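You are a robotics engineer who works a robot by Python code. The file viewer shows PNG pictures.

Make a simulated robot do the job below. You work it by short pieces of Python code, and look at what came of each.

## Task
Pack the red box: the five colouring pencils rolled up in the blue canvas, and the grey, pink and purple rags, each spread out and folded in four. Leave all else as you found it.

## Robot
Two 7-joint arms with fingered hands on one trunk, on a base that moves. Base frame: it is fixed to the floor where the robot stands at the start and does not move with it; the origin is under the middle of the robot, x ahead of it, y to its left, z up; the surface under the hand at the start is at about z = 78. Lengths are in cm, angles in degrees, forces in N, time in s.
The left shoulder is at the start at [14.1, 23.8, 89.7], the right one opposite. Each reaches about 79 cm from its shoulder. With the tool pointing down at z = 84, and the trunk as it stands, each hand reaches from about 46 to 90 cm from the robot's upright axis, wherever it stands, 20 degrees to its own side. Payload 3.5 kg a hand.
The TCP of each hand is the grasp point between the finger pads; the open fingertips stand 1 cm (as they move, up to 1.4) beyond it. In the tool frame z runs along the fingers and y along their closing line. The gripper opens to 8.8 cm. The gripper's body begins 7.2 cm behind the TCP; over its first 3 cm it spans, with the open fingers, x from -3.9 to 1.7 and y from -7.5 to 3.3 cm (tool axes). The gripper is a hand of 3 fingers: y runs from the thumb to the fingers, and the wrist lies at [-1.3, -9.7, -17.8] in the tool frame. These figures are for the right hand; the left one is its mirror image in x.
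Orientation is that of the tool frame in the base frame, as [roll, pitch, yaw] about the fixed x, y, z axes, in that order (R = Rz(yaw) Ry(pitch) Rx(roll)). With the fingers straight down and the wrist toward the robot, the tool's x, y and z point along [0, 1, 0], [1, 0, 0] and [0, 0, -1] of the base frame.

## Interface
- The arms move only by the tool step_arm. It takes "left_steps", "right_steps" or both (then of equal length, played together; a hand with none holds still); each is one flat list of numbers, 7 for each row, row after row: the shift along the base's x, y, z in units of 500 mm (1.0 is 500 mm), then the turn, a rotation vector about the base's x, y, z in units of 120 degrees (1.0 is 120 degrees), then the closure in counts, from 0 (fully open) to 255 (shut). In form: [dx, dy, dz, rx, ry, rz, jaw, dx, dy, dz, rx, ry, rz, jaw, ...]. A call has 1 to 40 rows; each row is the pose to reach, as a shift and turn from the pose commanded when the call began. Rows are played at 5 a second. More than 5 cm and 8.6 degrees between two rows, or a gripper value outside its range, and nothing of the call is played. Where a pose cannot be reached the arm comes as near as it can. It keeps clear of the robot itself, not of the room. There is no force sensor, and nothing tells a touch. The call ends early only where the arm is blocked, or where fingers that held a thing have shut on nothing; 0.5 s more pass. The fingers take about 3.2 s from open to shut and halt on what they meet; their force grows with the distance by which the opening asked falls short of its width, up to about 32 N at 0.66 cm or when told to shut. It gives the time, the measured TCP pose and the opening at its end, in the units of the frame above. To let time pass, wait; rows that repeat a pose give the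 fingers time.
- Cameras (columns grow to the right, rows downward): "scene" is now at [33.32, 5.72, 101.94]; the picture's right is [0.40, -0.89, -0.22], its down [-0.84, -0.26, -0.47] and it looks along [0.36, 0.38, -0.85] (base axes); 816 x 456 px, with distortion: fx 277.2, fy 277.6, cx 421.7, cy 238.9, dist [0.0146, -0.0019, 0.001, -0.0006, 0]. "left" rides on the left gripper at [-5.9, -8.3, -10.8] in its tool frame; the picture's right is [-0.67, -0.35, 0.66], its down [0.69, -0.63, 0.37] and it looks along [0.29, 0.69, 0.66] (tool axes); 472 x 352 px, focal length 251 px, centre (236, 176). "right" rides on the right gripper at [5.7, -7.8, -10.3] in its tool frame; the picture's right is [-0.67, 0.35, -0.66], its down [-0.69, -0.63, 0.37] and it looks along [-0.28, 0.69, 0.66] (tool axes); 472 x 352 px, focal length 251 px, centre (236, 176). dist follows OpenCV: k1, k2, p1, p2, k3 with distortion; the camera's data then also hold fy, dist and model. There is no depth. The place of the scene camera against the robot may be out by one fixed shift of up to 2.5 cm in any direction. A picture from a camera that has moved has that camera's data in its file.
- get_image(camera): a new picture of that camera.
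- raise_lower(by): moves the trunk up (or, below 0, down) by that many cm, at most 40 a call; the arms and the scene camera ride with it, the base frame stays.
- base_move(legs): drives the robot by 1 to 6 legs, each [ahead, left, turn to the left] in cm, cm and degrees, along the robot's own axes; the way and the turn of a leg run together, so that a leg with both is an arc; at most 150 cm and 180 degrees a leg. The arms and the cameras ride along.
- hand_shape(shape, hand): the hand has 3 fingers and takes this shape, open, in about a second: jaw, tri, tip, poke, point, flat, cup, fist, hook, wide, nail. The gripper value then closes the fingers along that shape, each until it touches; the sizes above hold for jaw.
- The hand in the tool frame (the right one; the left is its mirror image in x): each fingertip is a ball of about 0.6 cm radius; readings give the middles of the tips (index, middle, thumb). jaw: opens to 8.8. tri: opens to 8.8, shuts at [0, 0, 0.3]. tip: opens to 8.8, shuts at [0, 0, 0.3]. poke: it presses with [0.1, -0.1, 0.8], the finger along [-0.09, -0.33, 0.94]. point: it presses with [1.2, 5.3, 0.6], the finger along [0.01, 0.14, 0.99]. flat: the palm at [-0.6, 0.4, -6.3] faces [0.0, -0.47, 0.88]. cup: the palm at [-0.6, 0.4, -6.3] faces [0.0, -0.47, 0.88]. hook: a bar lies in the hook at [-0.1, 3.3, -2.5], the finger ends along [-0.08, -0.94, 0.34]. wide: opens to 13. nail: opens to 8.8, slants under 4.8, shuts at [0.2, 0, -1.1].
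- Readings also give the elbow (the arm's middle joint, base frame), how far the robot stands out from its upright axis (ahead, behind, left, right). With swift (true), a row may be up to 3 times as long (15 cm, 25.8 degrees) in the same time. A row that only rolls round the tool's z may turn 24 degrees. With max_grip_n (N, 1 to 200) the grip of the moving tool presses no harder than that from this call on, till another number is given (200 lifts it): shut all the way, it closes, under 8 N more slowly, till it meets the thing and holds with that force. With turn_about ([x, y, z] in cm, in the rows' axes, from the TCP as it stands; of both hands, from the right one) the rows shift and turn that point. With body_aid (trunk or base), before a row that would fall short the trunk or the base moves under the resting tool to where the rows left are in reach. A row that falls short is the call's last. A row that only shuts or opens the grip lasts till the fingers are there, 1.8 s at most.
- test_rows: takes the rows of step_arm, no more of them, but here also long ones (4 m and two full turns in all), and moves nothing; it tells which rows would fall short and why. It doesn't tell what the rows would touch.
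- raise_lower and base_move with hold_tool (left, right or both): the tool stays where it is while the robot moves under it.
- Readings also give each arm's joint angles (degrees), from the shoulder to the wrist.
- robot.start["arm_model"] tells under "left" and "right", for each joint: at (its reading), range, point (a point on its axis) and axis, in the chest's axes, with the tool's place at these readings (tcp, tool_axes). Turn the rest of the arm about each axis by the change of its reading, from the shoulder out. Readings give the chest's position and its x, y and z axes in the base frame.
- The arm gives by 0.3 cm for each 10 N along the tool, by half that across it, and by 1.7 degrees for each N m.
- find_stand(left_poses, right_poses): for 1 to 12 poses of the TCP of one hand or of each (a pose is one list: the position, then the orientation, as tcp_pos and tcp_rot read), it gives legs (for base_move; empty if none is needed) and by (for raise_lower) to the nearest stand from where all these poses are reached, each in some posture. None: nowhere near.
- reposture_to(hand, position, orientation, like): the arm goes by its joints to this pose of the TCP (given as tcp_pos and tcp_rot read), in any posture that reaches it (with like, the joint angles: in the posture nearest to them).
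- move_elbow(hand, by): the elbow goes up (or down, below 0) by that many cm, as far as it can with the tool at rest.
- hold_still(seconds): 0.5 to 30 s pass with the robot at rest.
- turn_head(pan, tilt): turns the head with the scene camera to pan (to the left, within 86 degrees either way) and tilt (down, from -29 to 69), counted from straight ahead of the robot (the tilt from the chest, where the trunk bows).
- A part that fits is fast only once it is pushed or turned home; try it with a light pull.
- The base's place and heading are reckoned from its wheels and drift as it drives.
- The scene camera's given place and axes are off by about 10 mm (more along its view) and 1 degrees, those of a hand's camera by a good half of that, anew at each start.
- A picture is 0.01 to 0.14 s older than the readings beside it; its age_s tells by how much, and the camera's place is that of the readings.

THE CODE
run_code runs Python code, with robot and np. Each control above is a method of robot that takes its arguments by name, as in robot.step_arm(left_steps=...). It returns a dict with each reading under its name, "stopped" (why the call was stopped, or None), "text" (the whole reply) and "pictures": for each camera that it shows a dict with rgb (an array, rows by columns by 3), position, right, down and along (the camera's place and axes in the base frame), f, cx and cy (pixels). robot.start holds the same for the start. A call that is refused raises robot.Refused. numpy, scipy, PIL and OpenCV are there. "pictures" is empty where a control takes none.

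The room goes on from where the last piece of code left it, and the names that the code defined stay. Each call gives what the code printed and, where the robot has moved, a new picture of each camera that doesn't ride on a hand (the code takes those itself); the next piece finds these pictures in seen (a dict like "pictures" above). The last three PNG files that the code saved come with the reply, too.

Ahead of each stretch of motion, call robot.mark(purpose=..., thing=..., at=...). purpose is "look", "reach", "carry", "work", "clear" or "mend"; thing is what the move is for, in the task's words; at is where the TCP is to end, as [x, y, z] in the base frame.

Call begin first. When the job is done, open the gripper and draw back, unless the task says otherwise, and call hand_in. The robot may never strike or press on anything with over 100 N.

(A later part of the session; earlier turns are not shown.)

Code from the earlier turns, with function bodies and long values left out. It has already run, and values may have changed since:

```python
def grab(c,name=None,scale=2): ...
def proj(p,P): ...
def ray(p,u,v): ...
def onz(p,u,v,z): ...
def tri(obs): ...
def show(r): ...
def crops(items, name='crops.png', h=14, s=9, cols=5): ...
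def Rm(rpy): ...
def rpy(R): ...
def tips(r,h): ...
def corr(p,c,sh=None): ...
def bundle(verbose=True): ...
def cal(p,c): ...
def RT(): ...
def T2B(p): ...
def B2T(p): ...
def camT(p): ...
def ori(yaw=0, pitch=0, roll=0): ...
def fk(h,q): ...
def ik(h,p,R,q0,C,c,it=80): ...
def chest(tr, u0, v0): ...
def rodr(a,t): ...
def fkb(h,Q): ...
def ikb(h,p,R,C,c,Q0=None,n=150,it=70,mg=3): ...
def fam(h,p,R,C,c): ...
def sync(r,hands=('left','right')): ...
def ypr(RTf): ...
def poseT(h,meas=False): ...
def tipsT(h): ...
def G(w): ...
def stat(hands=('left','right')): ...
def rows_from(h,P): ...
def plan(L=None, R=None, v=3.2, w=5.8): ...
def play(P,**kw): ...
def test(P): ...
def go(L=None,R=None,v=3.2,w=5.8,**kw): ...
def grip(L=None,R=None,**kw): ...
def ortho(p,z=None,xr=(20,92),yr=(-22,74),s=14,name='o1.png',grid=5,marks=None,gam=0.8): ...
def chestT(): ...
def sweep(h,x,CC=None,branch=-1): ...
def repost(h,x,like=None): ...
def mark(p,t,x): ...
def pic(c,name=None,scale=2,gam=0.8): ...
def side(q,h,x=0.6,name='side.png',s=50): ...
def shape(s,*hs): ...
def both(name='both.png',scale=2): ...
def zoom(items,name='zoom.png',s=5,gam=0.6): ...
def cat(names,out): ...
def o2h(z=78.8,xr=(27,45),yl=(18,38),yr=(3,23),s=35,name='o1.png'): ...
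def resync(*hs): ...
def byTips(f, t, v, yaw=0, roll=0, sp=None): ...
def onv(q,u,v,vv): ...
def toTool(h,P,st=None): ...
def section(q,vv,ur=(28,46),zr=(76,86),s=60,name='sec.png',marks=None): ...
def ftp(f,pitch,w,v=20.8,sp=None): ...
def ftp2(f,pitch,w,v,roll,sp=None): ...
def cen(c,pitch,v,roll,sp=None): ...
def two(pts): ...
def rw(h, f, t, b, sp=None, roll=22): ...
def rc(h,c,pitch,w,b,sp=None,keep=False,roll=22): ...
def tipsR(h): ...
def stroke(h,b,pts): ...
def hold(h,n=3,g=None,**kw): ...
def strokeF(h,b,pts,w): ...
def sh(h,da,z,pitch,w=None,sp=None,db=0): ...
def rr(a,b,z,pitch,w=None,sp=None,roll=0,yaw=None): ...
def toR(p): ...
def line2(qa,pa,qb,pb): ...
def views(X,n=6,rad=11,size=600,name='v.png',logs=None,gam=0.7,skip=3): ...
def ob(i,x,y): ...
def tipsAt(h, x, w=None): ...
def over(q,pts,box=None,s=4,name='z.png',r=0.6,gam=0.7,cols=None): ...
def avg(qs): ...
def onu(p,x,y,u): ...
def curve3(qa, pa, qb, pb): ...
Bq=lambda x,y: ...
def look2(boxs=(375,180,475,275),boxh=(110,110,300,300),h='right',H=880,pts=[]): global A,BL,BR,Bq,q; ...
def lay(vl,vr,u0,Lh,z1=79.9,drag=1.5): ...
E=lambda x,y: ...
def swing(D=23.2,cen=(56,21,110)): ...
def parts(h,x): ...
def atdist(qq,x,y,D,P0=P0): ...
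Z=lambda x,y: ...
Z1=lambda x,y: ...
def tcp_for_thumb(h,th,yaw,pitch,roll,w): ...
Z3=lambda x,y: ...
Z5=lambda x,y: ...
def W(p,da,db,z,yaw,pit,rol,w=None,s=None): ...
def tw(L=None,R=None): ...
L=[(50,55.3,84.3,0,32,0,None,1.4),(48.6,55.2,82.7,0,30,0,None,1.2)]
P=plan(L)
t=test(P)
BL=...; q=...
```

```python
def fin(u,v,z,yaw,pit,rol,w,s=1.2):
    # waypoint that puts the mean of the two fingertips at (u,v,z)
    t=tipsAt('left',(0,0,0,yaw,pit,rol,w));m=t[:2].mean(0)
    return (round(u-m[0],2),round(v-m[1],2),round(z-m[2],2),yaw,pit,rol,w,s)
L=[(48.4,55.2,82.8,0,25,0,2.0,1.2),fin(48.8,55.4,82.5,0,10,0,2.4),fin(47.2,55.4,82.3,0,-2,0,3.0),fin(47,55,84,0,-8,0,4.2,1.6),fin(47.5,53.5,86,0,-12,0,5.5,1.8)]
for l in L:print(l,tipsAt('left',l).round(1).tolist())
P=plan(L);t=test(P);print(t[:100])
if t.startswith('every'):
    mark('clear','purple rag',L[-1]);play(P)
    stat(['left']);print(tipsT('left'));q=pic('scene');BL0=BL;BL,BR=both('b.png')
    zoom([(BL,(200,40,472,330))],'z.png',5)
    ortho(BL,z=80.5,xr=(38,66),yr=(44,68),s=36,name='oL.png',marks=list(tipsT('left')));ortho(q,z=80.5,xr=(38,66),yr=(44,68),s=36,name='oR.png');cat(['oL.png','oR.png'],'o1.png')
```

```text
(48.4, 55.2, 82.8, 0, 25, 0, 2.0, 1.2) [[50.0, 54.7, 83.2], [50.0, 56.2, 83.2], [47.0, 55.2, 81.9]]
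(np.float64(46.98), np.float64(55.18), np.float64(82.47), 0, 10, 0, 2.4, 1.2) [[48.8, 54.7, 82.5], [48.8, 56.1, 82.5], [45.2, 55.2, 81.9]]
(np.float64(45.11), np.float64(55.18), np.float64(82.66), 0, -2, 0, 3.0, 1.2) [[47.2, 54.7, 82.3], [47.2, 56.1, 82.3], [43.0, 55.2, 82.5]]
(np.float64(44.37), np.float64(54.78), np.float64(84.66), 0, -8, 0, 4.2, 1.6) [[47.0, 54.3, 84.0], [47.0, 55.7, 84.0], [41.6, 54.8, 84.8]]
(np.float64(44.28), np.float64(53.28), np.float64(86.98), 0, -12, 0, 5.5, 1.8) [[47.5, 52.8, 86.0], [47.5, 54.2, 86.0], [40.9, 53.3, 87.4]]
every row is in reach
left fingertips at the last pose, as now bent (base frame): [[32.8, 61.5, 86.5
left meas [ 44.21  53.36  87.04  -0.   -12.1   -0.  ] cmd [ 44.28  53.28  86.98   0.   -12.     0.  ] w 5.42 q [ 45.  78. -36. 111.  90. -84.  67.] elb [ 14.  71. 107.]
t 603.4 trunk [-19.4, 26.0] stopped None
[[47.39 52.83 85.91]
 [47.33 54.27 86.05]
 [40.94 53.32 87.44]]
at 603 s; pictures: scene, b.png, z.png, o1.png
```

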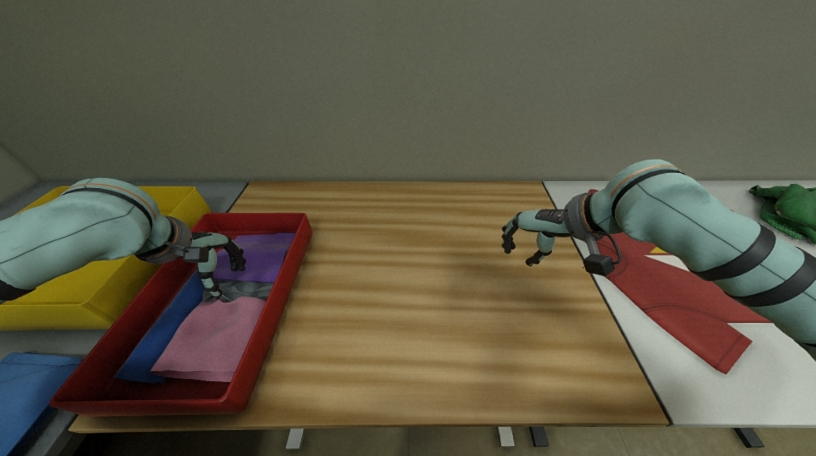

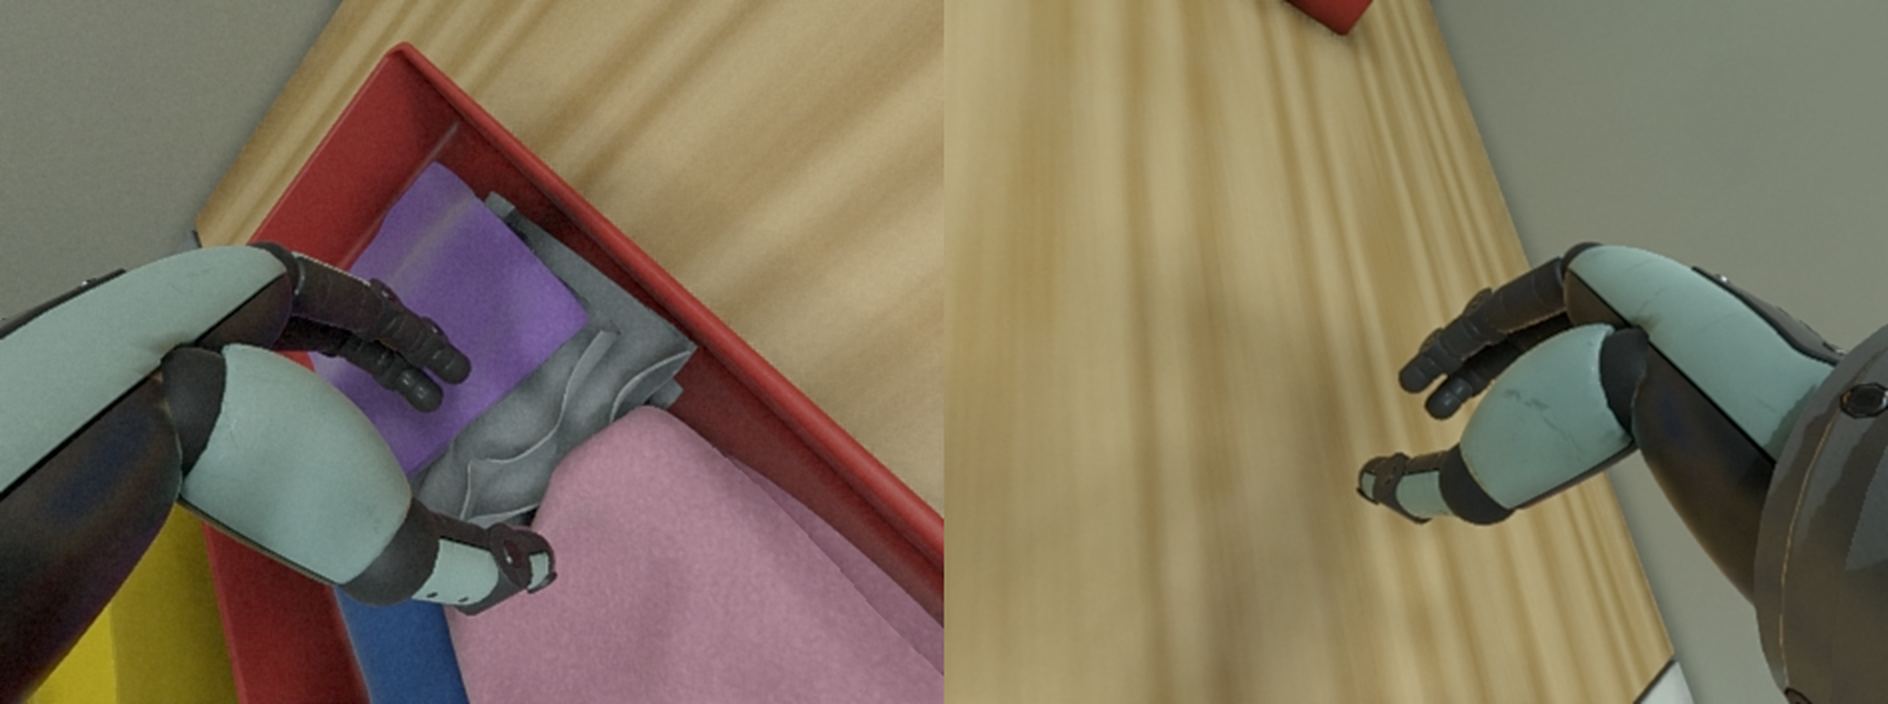

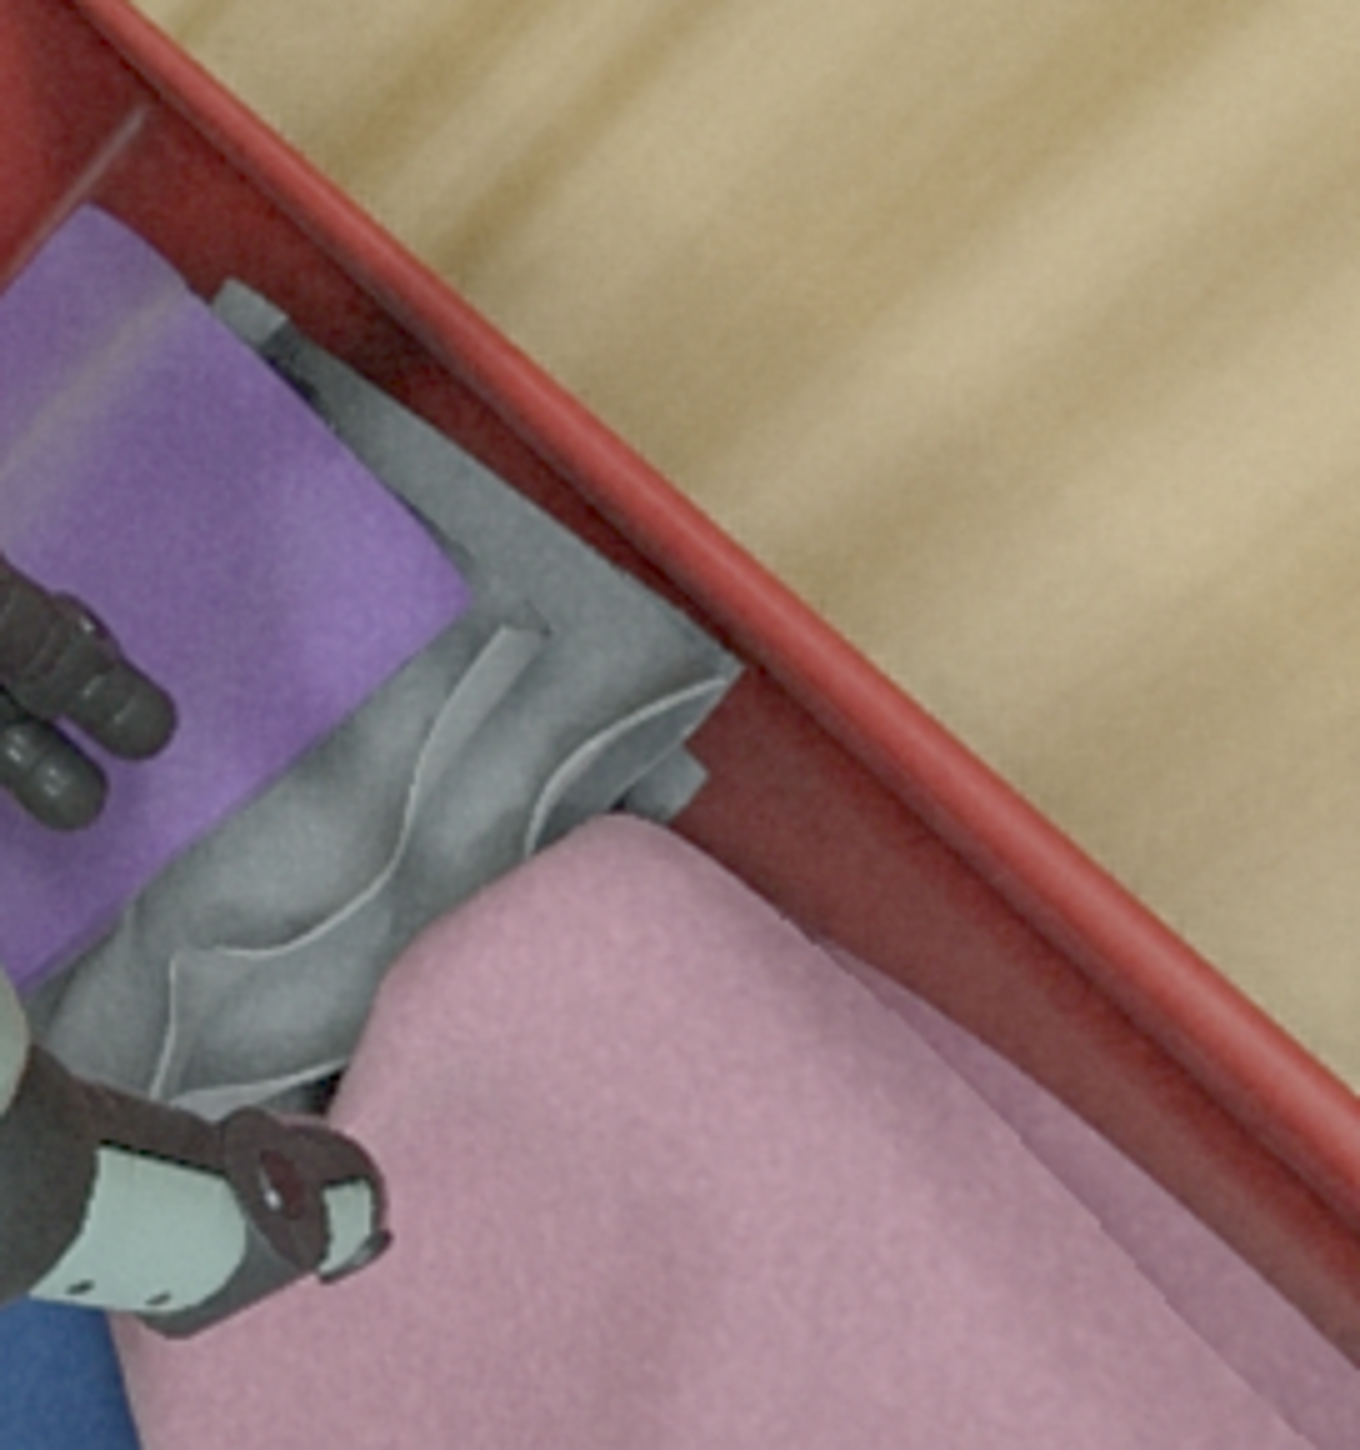

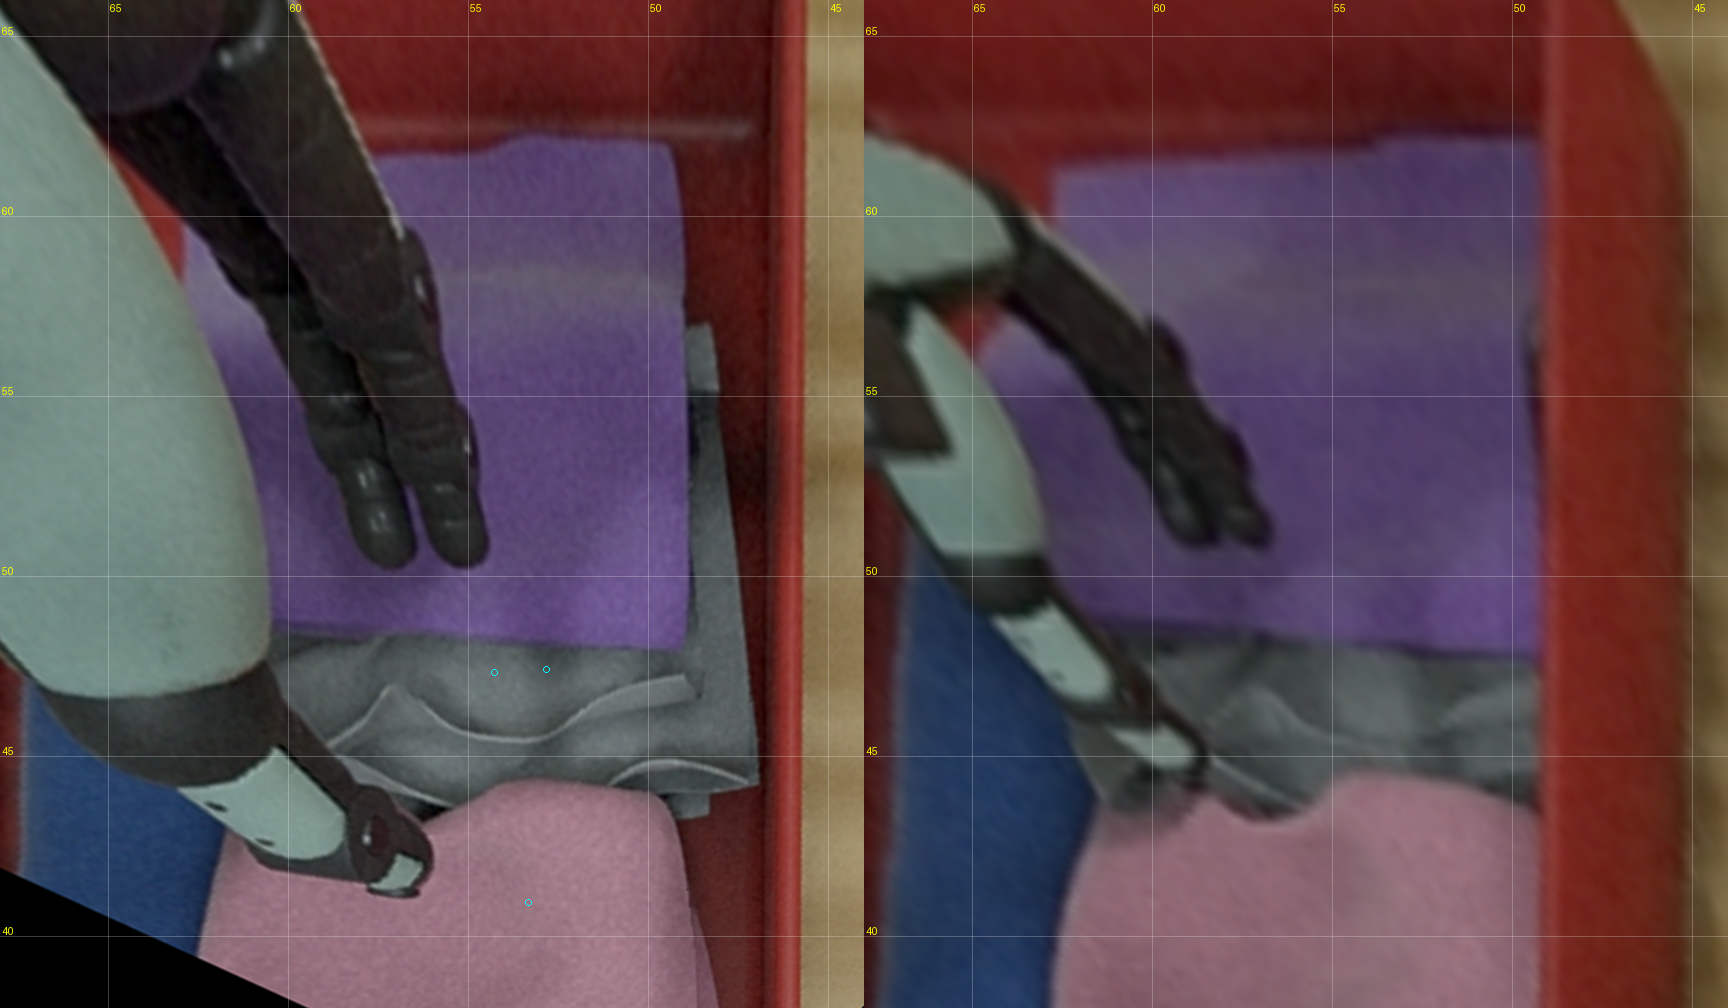

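```python
for n,a,b in(('top tip',(359,185),(301,165)),('top base',(382,194),(310,166)),('2nd',(440,184),(346,175.5)),('3rd',(460,193),(349,173)),('4th',(448,243),(341.5,195)),('peak',(246,281),(235,231))):
    X,e=tri([(BL0,*a),(BL,*b)]);print(n,X.round(2),round(e[0],2))
for w,p in((5.5,-12),(7,-12),(8.5,-12)):
    x=fin(47.3,50.4,80.2,0,p,0,w);print(x,tipsAt('left',x).round(1).tolist(),parts('left',x))
```

```text
top tip [47.36 49.01 80.3 ] 0.02
top base [47.26 48.58 79.18] 0.01
2nd [44.3  47.15 80.27] 0.0
3rd [44.64 46.81 79.13] 0.04
4th [43.97 48.39 78.27] 0.05
peak [47.05 57.08 80.4 ] 0.07
(np.float64(44.08), np.float64(50.18), np.float64(81.18), 0, -12, 0, 5.5, 1.2) [[47.3, 49.7, 80.2], [47.3, 51.1, 80.2], [40.7, 50.2, 81.6]] {'cam': [38.2, 44.3, 93.5], 'wrist': [38.3, 51.5, 100.6], 'b1': [48.8, 54.1, 87.5], 'b2': [38.2, 54.1, 89.8], 'b3': [38.2, 48.5, 89.8], 'thb': [39.5, 48.2, 87.3], 'pip': [50.3, 52.2, 83.9]}
(np.float64(43.35), np.float64(50.18), np.float64(81.34), 0, -12, 0, 7, 1.2) [[47.3, 49.7, 80.2], [47.3, 51.1, 80.2], [39.2, 50.2, 82.0]] {'cam': [37.5, 44.3, 93.6], 'wrist': [37.6, 51.5, 100.8], 'b1': [48.1, 54.1, 87.7], 'b2': [37.5, 54.1, 89.9], 'b3': [37.5, 48.5, 89.9], 'thb': [38.8, 48.2, 87.4], 'pip': [49.6, 52.2, 84.1]}
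(np.float64(42.62), np.float64(50.18), np.float64(81.49), 0, -12, 0, 8.5, 1.2) [[47.3, 49.7, 80.2], [47.3, 51.1, 80.2], [37.8, 50.2, 82.3]] {'cam': [36.7, 44.3, 93.8], 'wrist': [36.8, 51.5, 100.9], 'b1': [47.3, 54.1, 87.8], 'b2': [36.8, 54.1, 90.1], 'b3': [36.8, 48.5, 90.1], 'thb': [38.1, 48.2, 87.6], 'pip': [48.8, 52.2, 84.3]}
at 603 s; pictures: none, as the robot has not moved
```

```python
L=[fin(48.2,50.4,82.6,0,-15,0,7,1.8),fin(47.95,50.2,80.7,0,-15,0,7,.9),fin(47.4,50.1,79.85,0,-15,0,7,.7),fin(45.3,50.0,79.75,0,-15,0,7,.8),fin(45.2,50.1,81.5,0,-15,0,7,1.0),fin(47,54,84,0,-15,0,7,1.8)]
P=plan(L);t=test(P);print(t[:100])
if t.startswith('every'):
    mark('mend','grey rag',L[3]);play(P)
    stat(['left']);print(tipsT('left'));q=pic('scene');BL0=BL;BL,BR=both('b.png')
    zoom([(BL,(200,40,472,330))],'z.png',5)
    ortho(BL,z=79.8,xr=(38,66),yr=(44,68),s=36,name='oL.png',marks=list(tipsT('left')));ortho(q,z=79.8,xr=(38,66),yr=(44,68),s=36,name='oR.png');cat(['oL.png','oR.png'],'o1.png')
```

```text
every row is in reach
left fingertips at the last pose, as now bent (base frame): [[34.0, 61.9, 84.1
left meas [ 43.09  53.83  85.38  -0.13 -15.1   -0.1 ] cmd [ 43.11  53.78  85.34  -0.   -15.     0.  ] w 7.22 q [ 44.  78. -37. 110.  91. -84.  66.] elb [ 14.  71. 107.]
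t 606.6 trunk [-19.4, 26.0] stopped None
[[46.94 53.31 83.92]
 [46.99 54.72 84.02]
 [38.92 53.88 86.23]]
at 607 s; pictures: scene, b.png, z.png, o1.png
```

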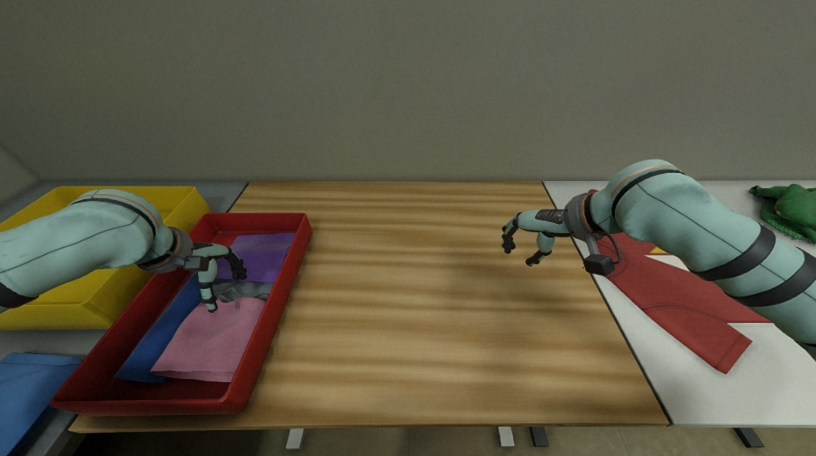

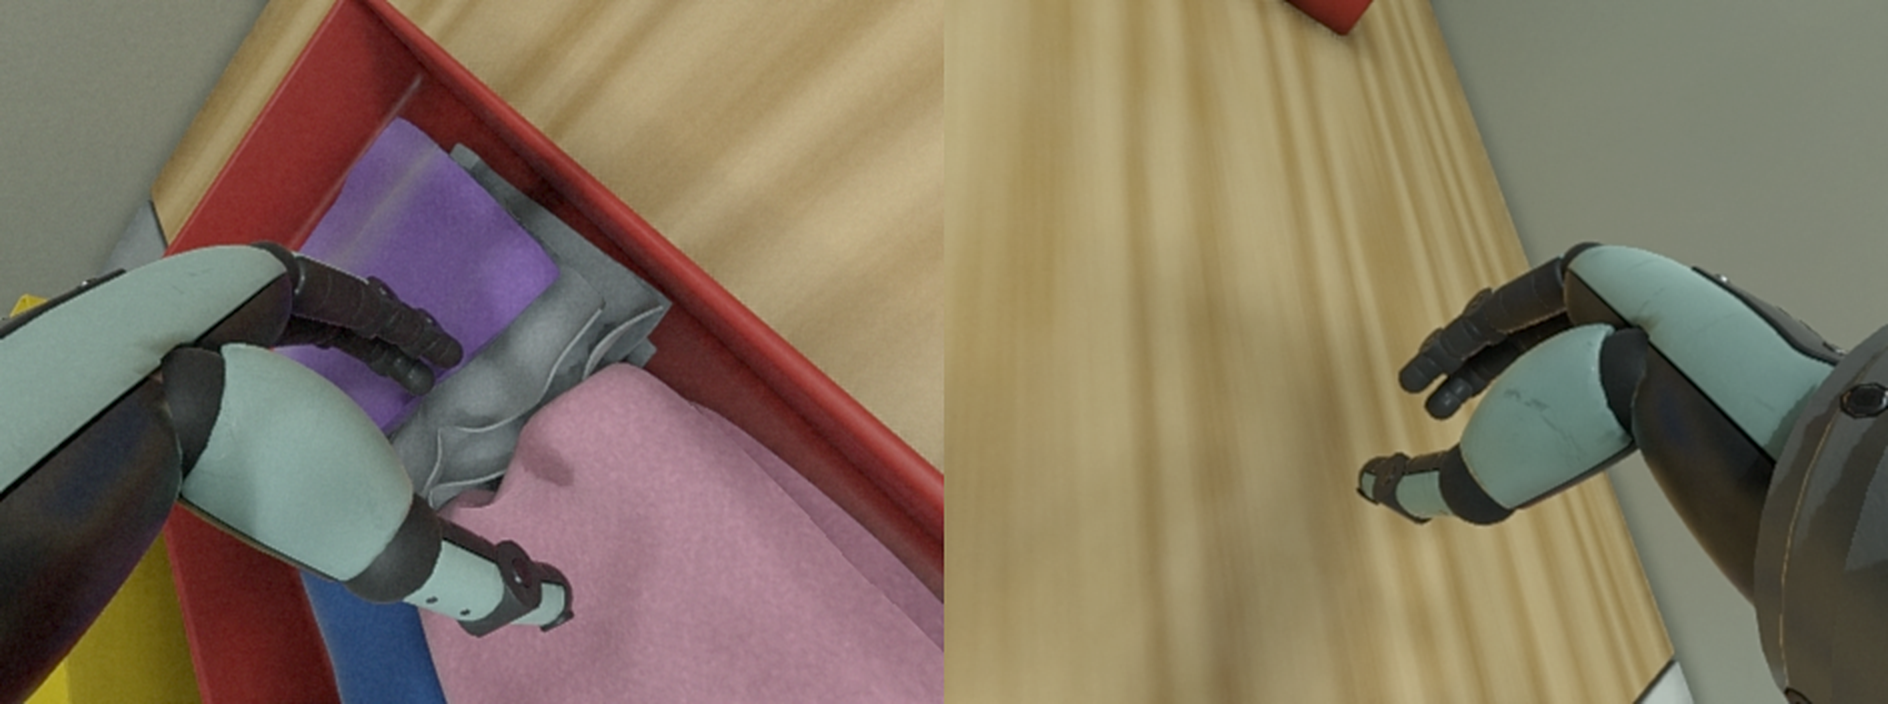

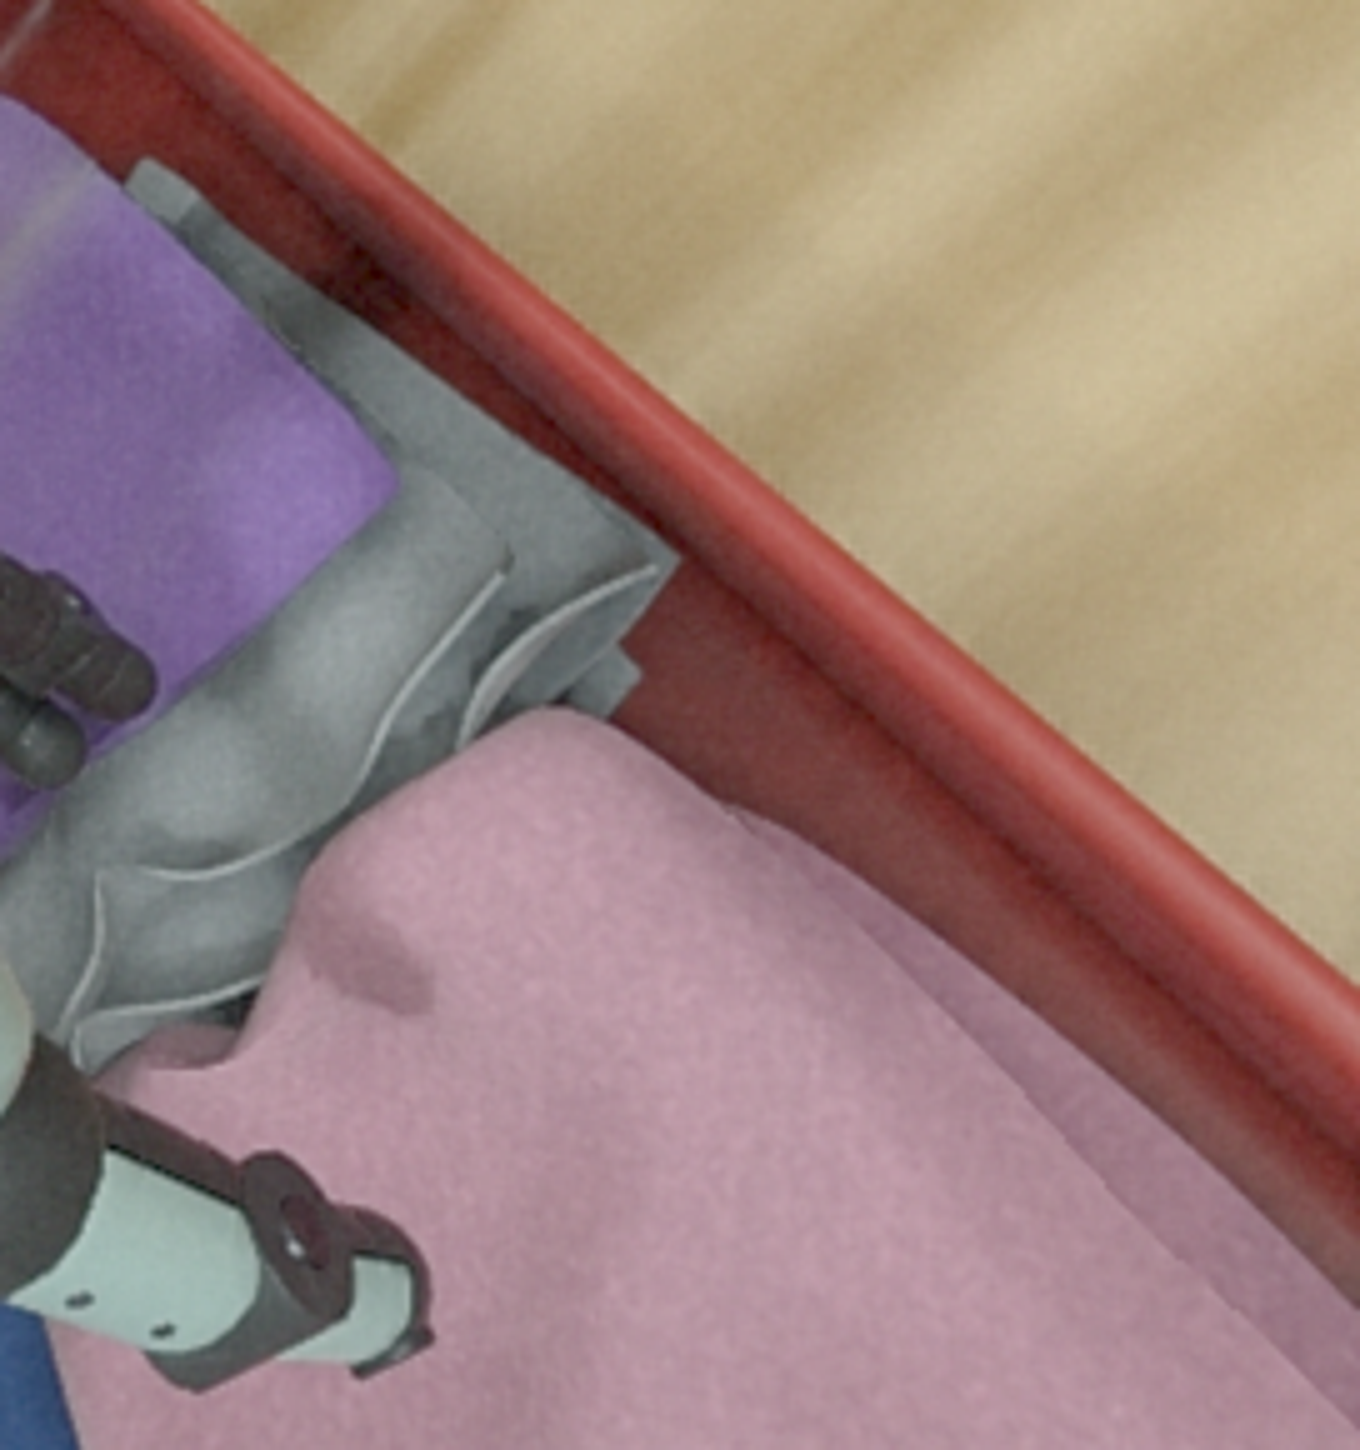

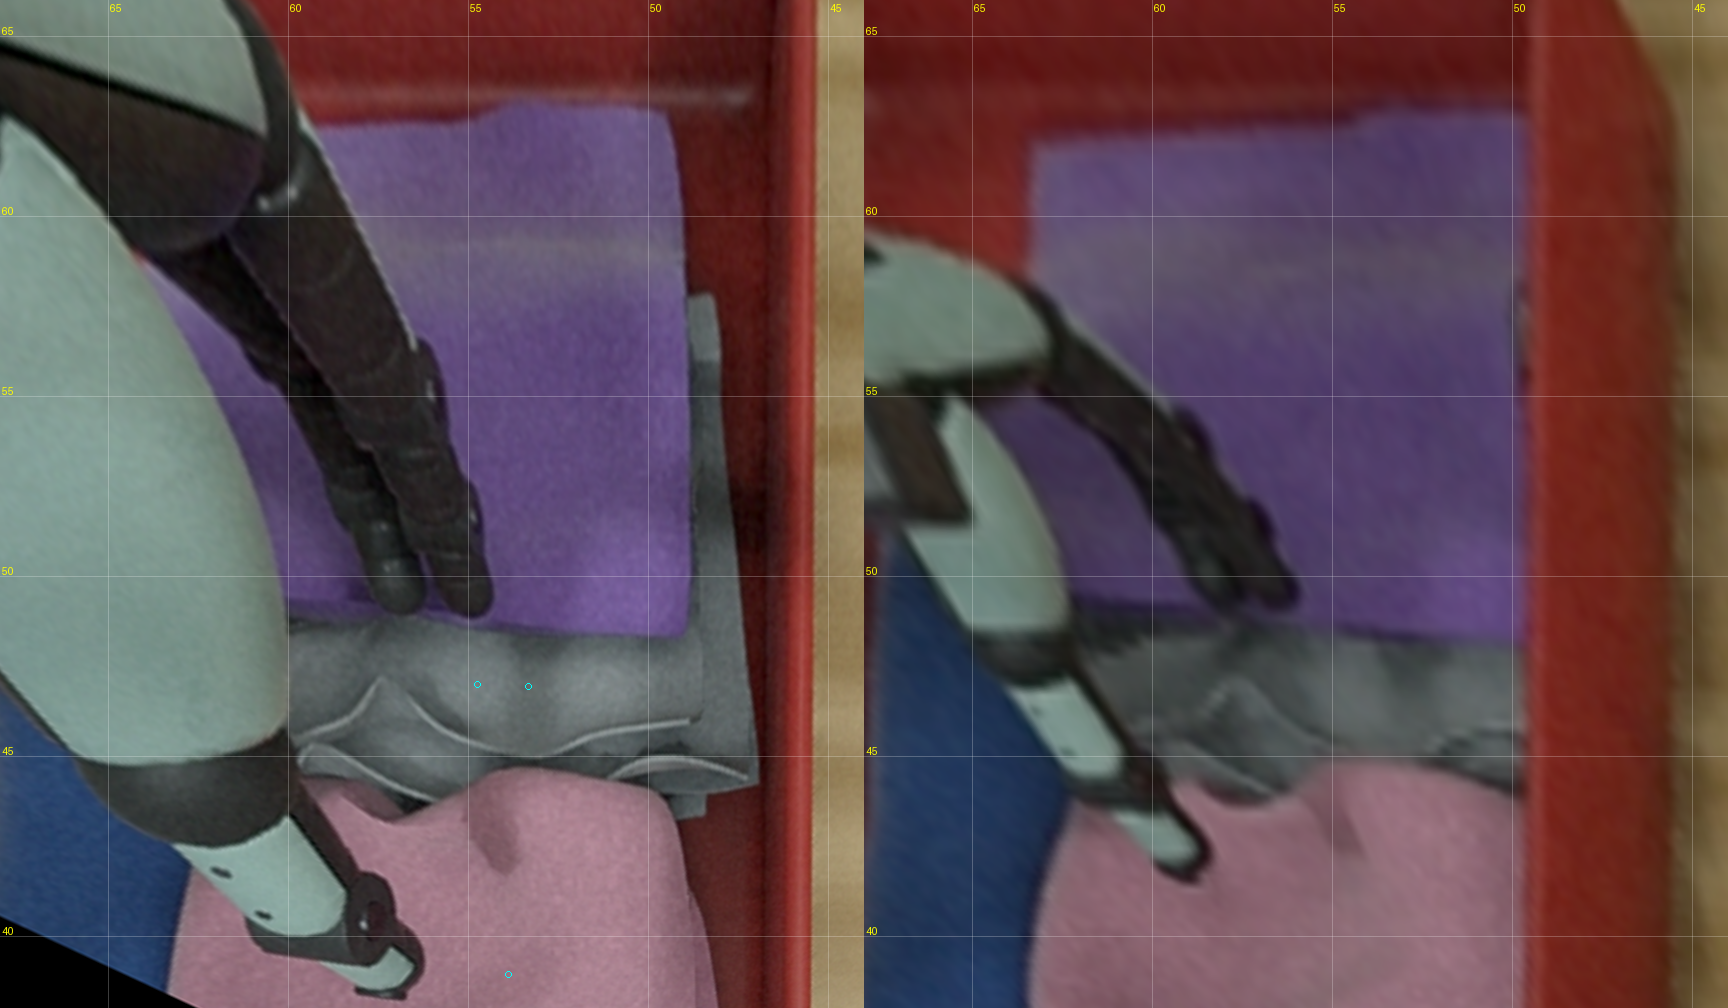

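```python
L=[fin(48.3,57.2,82.7,0,-15,0,7,1.8),fin(48.1,57.3,81.1,0,-15,0,7,.9),fin(47.5,57.3,80.25,0,-15,0,7,.7),fin(45.0,57.2,80.15,0,-15,0,7,.8),fin(44.9,57.1,82,0,-15,0,7,1.0),fin(47,54,88,0,-12,0,7,2.2),(46,50,93,0,-8,0,7,2.4)]
P=plan(L);t=test(P);print(t[:100])
if t.startswith('every'):
    mark('mend','grey rag',L[3]);play(P)
    stat(['left']);print(tipsT('left'));q=pic('scene');BL0=BL;BL,BR=both('b.png')
    zoom([(BL,(150,60,472,352))],'z.png',5)
    ortho(BL,z=79.8,xr=(26,66),yr=(44,70),s=30,name='oL.png',marks=list(tipsT('left')));ortho(q,z=79.8,xr=(26,66),yr=(44,70),s=30,name='oR.png');cat(['oL.png','oR.png'],'o1.png')
```

```text
every row is in reach
left fingertips at the last pose, as now bent (base frame): [[38.5, 59.0, 92.0
left meas [46.01 50.02 93.04  0.11 -7.9   0.1 ] cmd [46. 50. 93. -0. -8. -0.] w 7.22 q [ 55.  77. -37. 113.  93. -91.  75.] elb [ 17.  70. 109.]
t 610.5 trunk [-19.4, 26.0] stopped None
[[50.01 49.52 92.07]
 [50.04 50.93 92.18]
 [41.76 50.05 93.36]]
at 610 s; pictures: scene, b.png, z.png, o1.png
```

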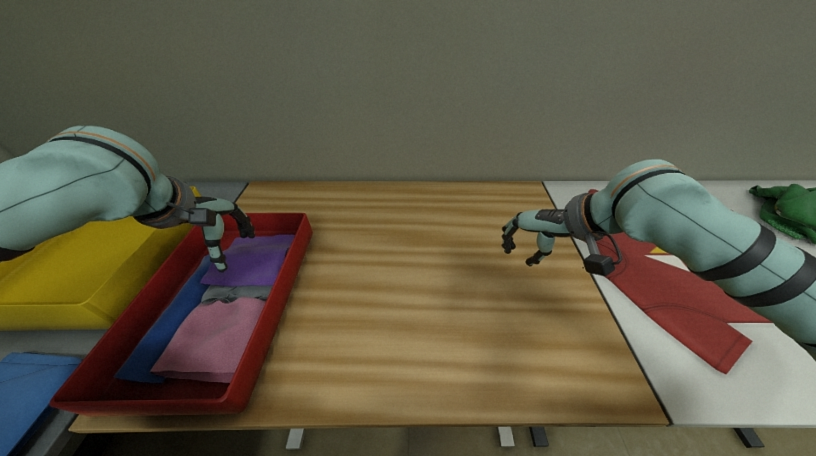

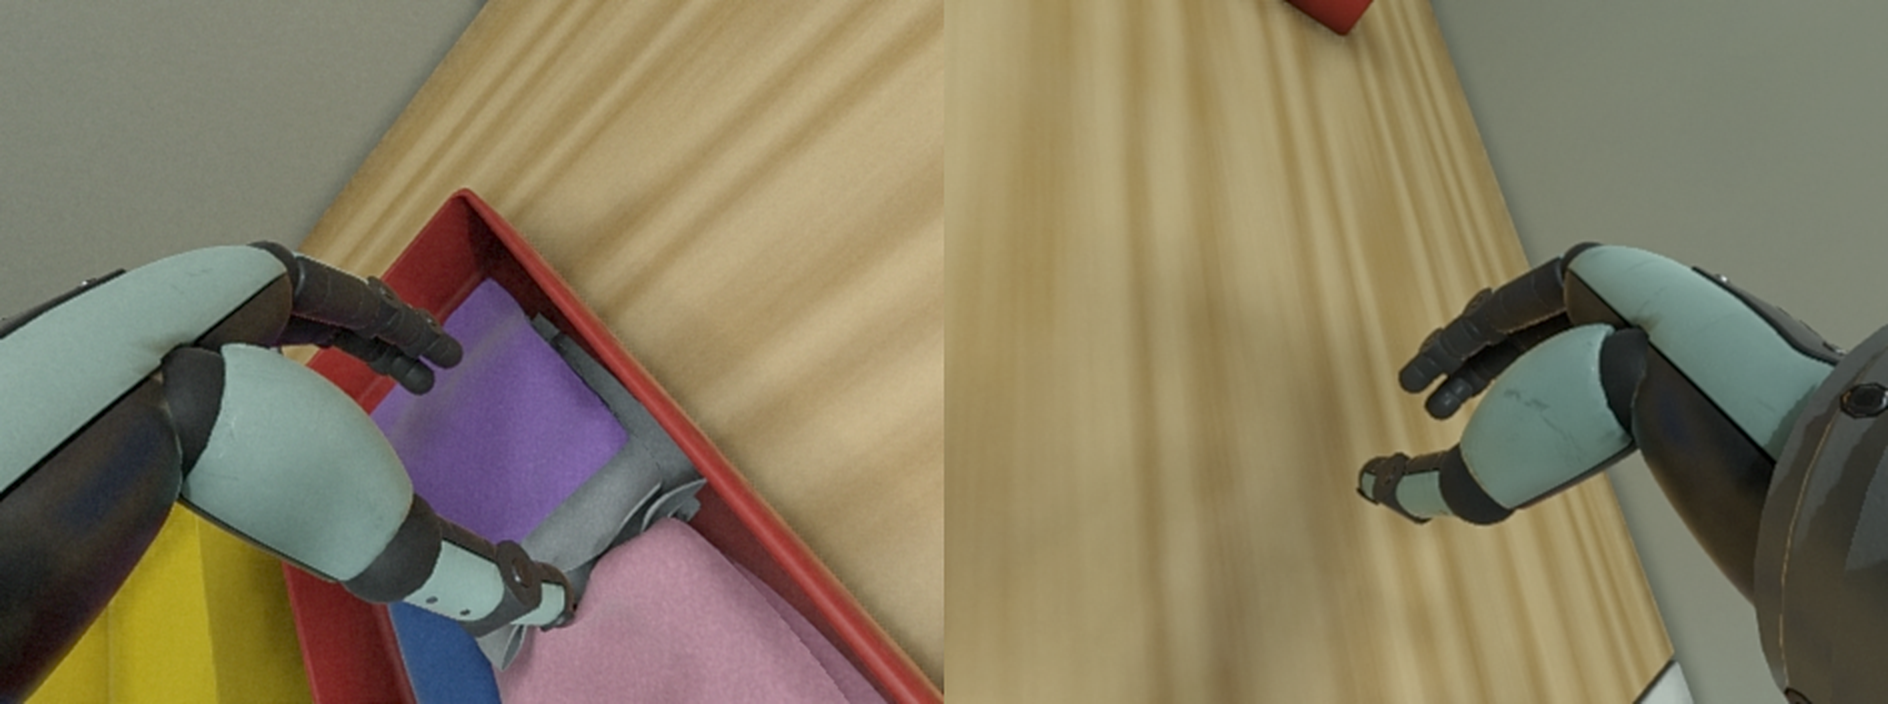

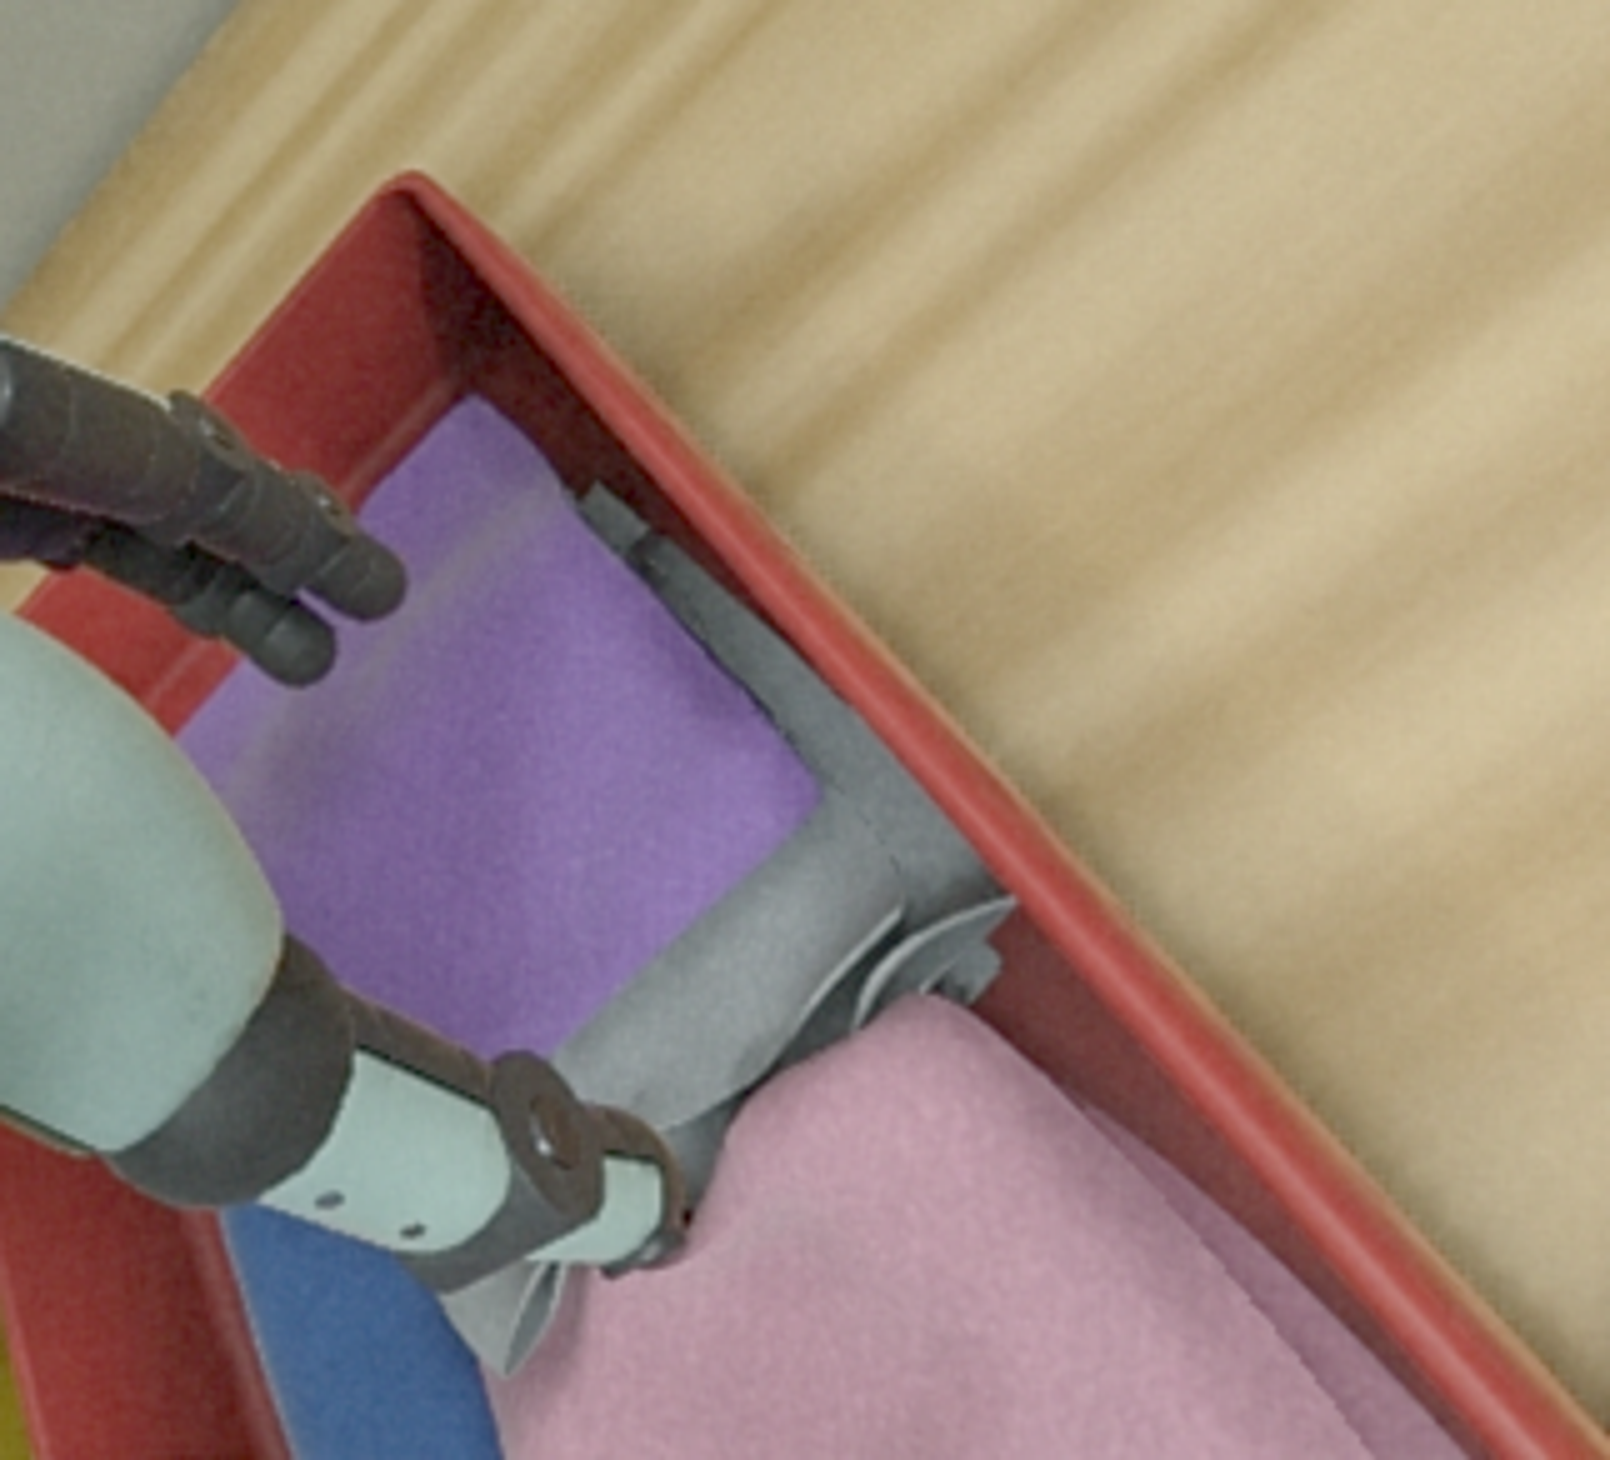

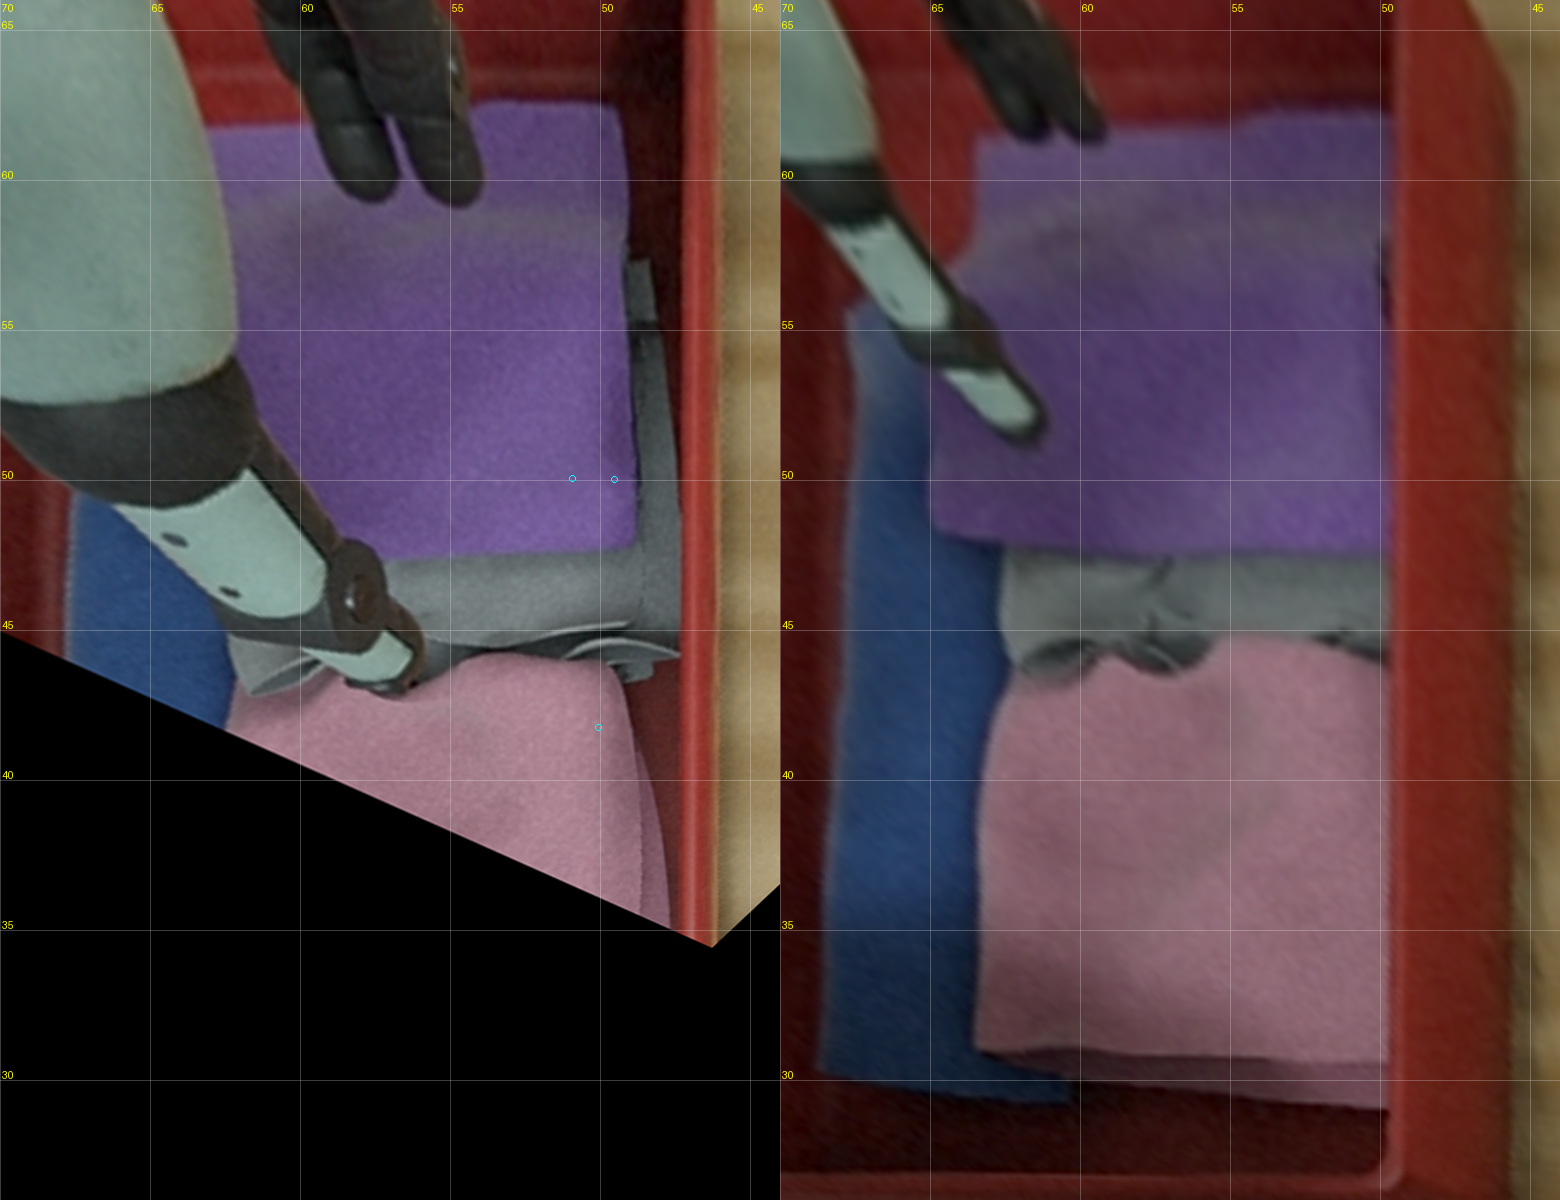

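```python
L=[(44,41,95,0,0,0,8.8),(42,33,95,0,5,0,8.8)]
R=[(44,3,93,28,5,0,5.8),(42,4,95,12,5,0,8.8)]
P=plan(L,R);t=test(P);print(t[:100])
if t.startswith('every'):
    mark('clear','red box',L[-1]);play(P)
stat();q=pic('scene','s.png');BL,BR=both('b.png')
ortho(q,z=80.3,xr=(20,70),yr=(40,76),s=24,name='o1.png')
```

```text
every row is in reach
left fingertips at the last pose, as now bent (base frame): [[38.2, 41.5, 95.0
left meas [41.95 33.12 94.98  0.02  5.   -0.2 ] cmd [42. 33. 95.  0.  5. -0.] w 8.54 q [  71.   58.  -52.  132.   83. -116.  119.] elb [ 25.  62. 107.]
right meas [42.01  3.99 95.12 11.8   5.3   0.  ] cmd [42.  4. 95. 12.  5.  0.] w 8.15 q [  58.   60.  -38.  133.   80. -106.   94.] elb [ 22. -26. 104.]
t 613.6 trunk [-19.4, 26.0] stopped None
at 615 s; pictures: scene, s.png, b.png, o1.png
```

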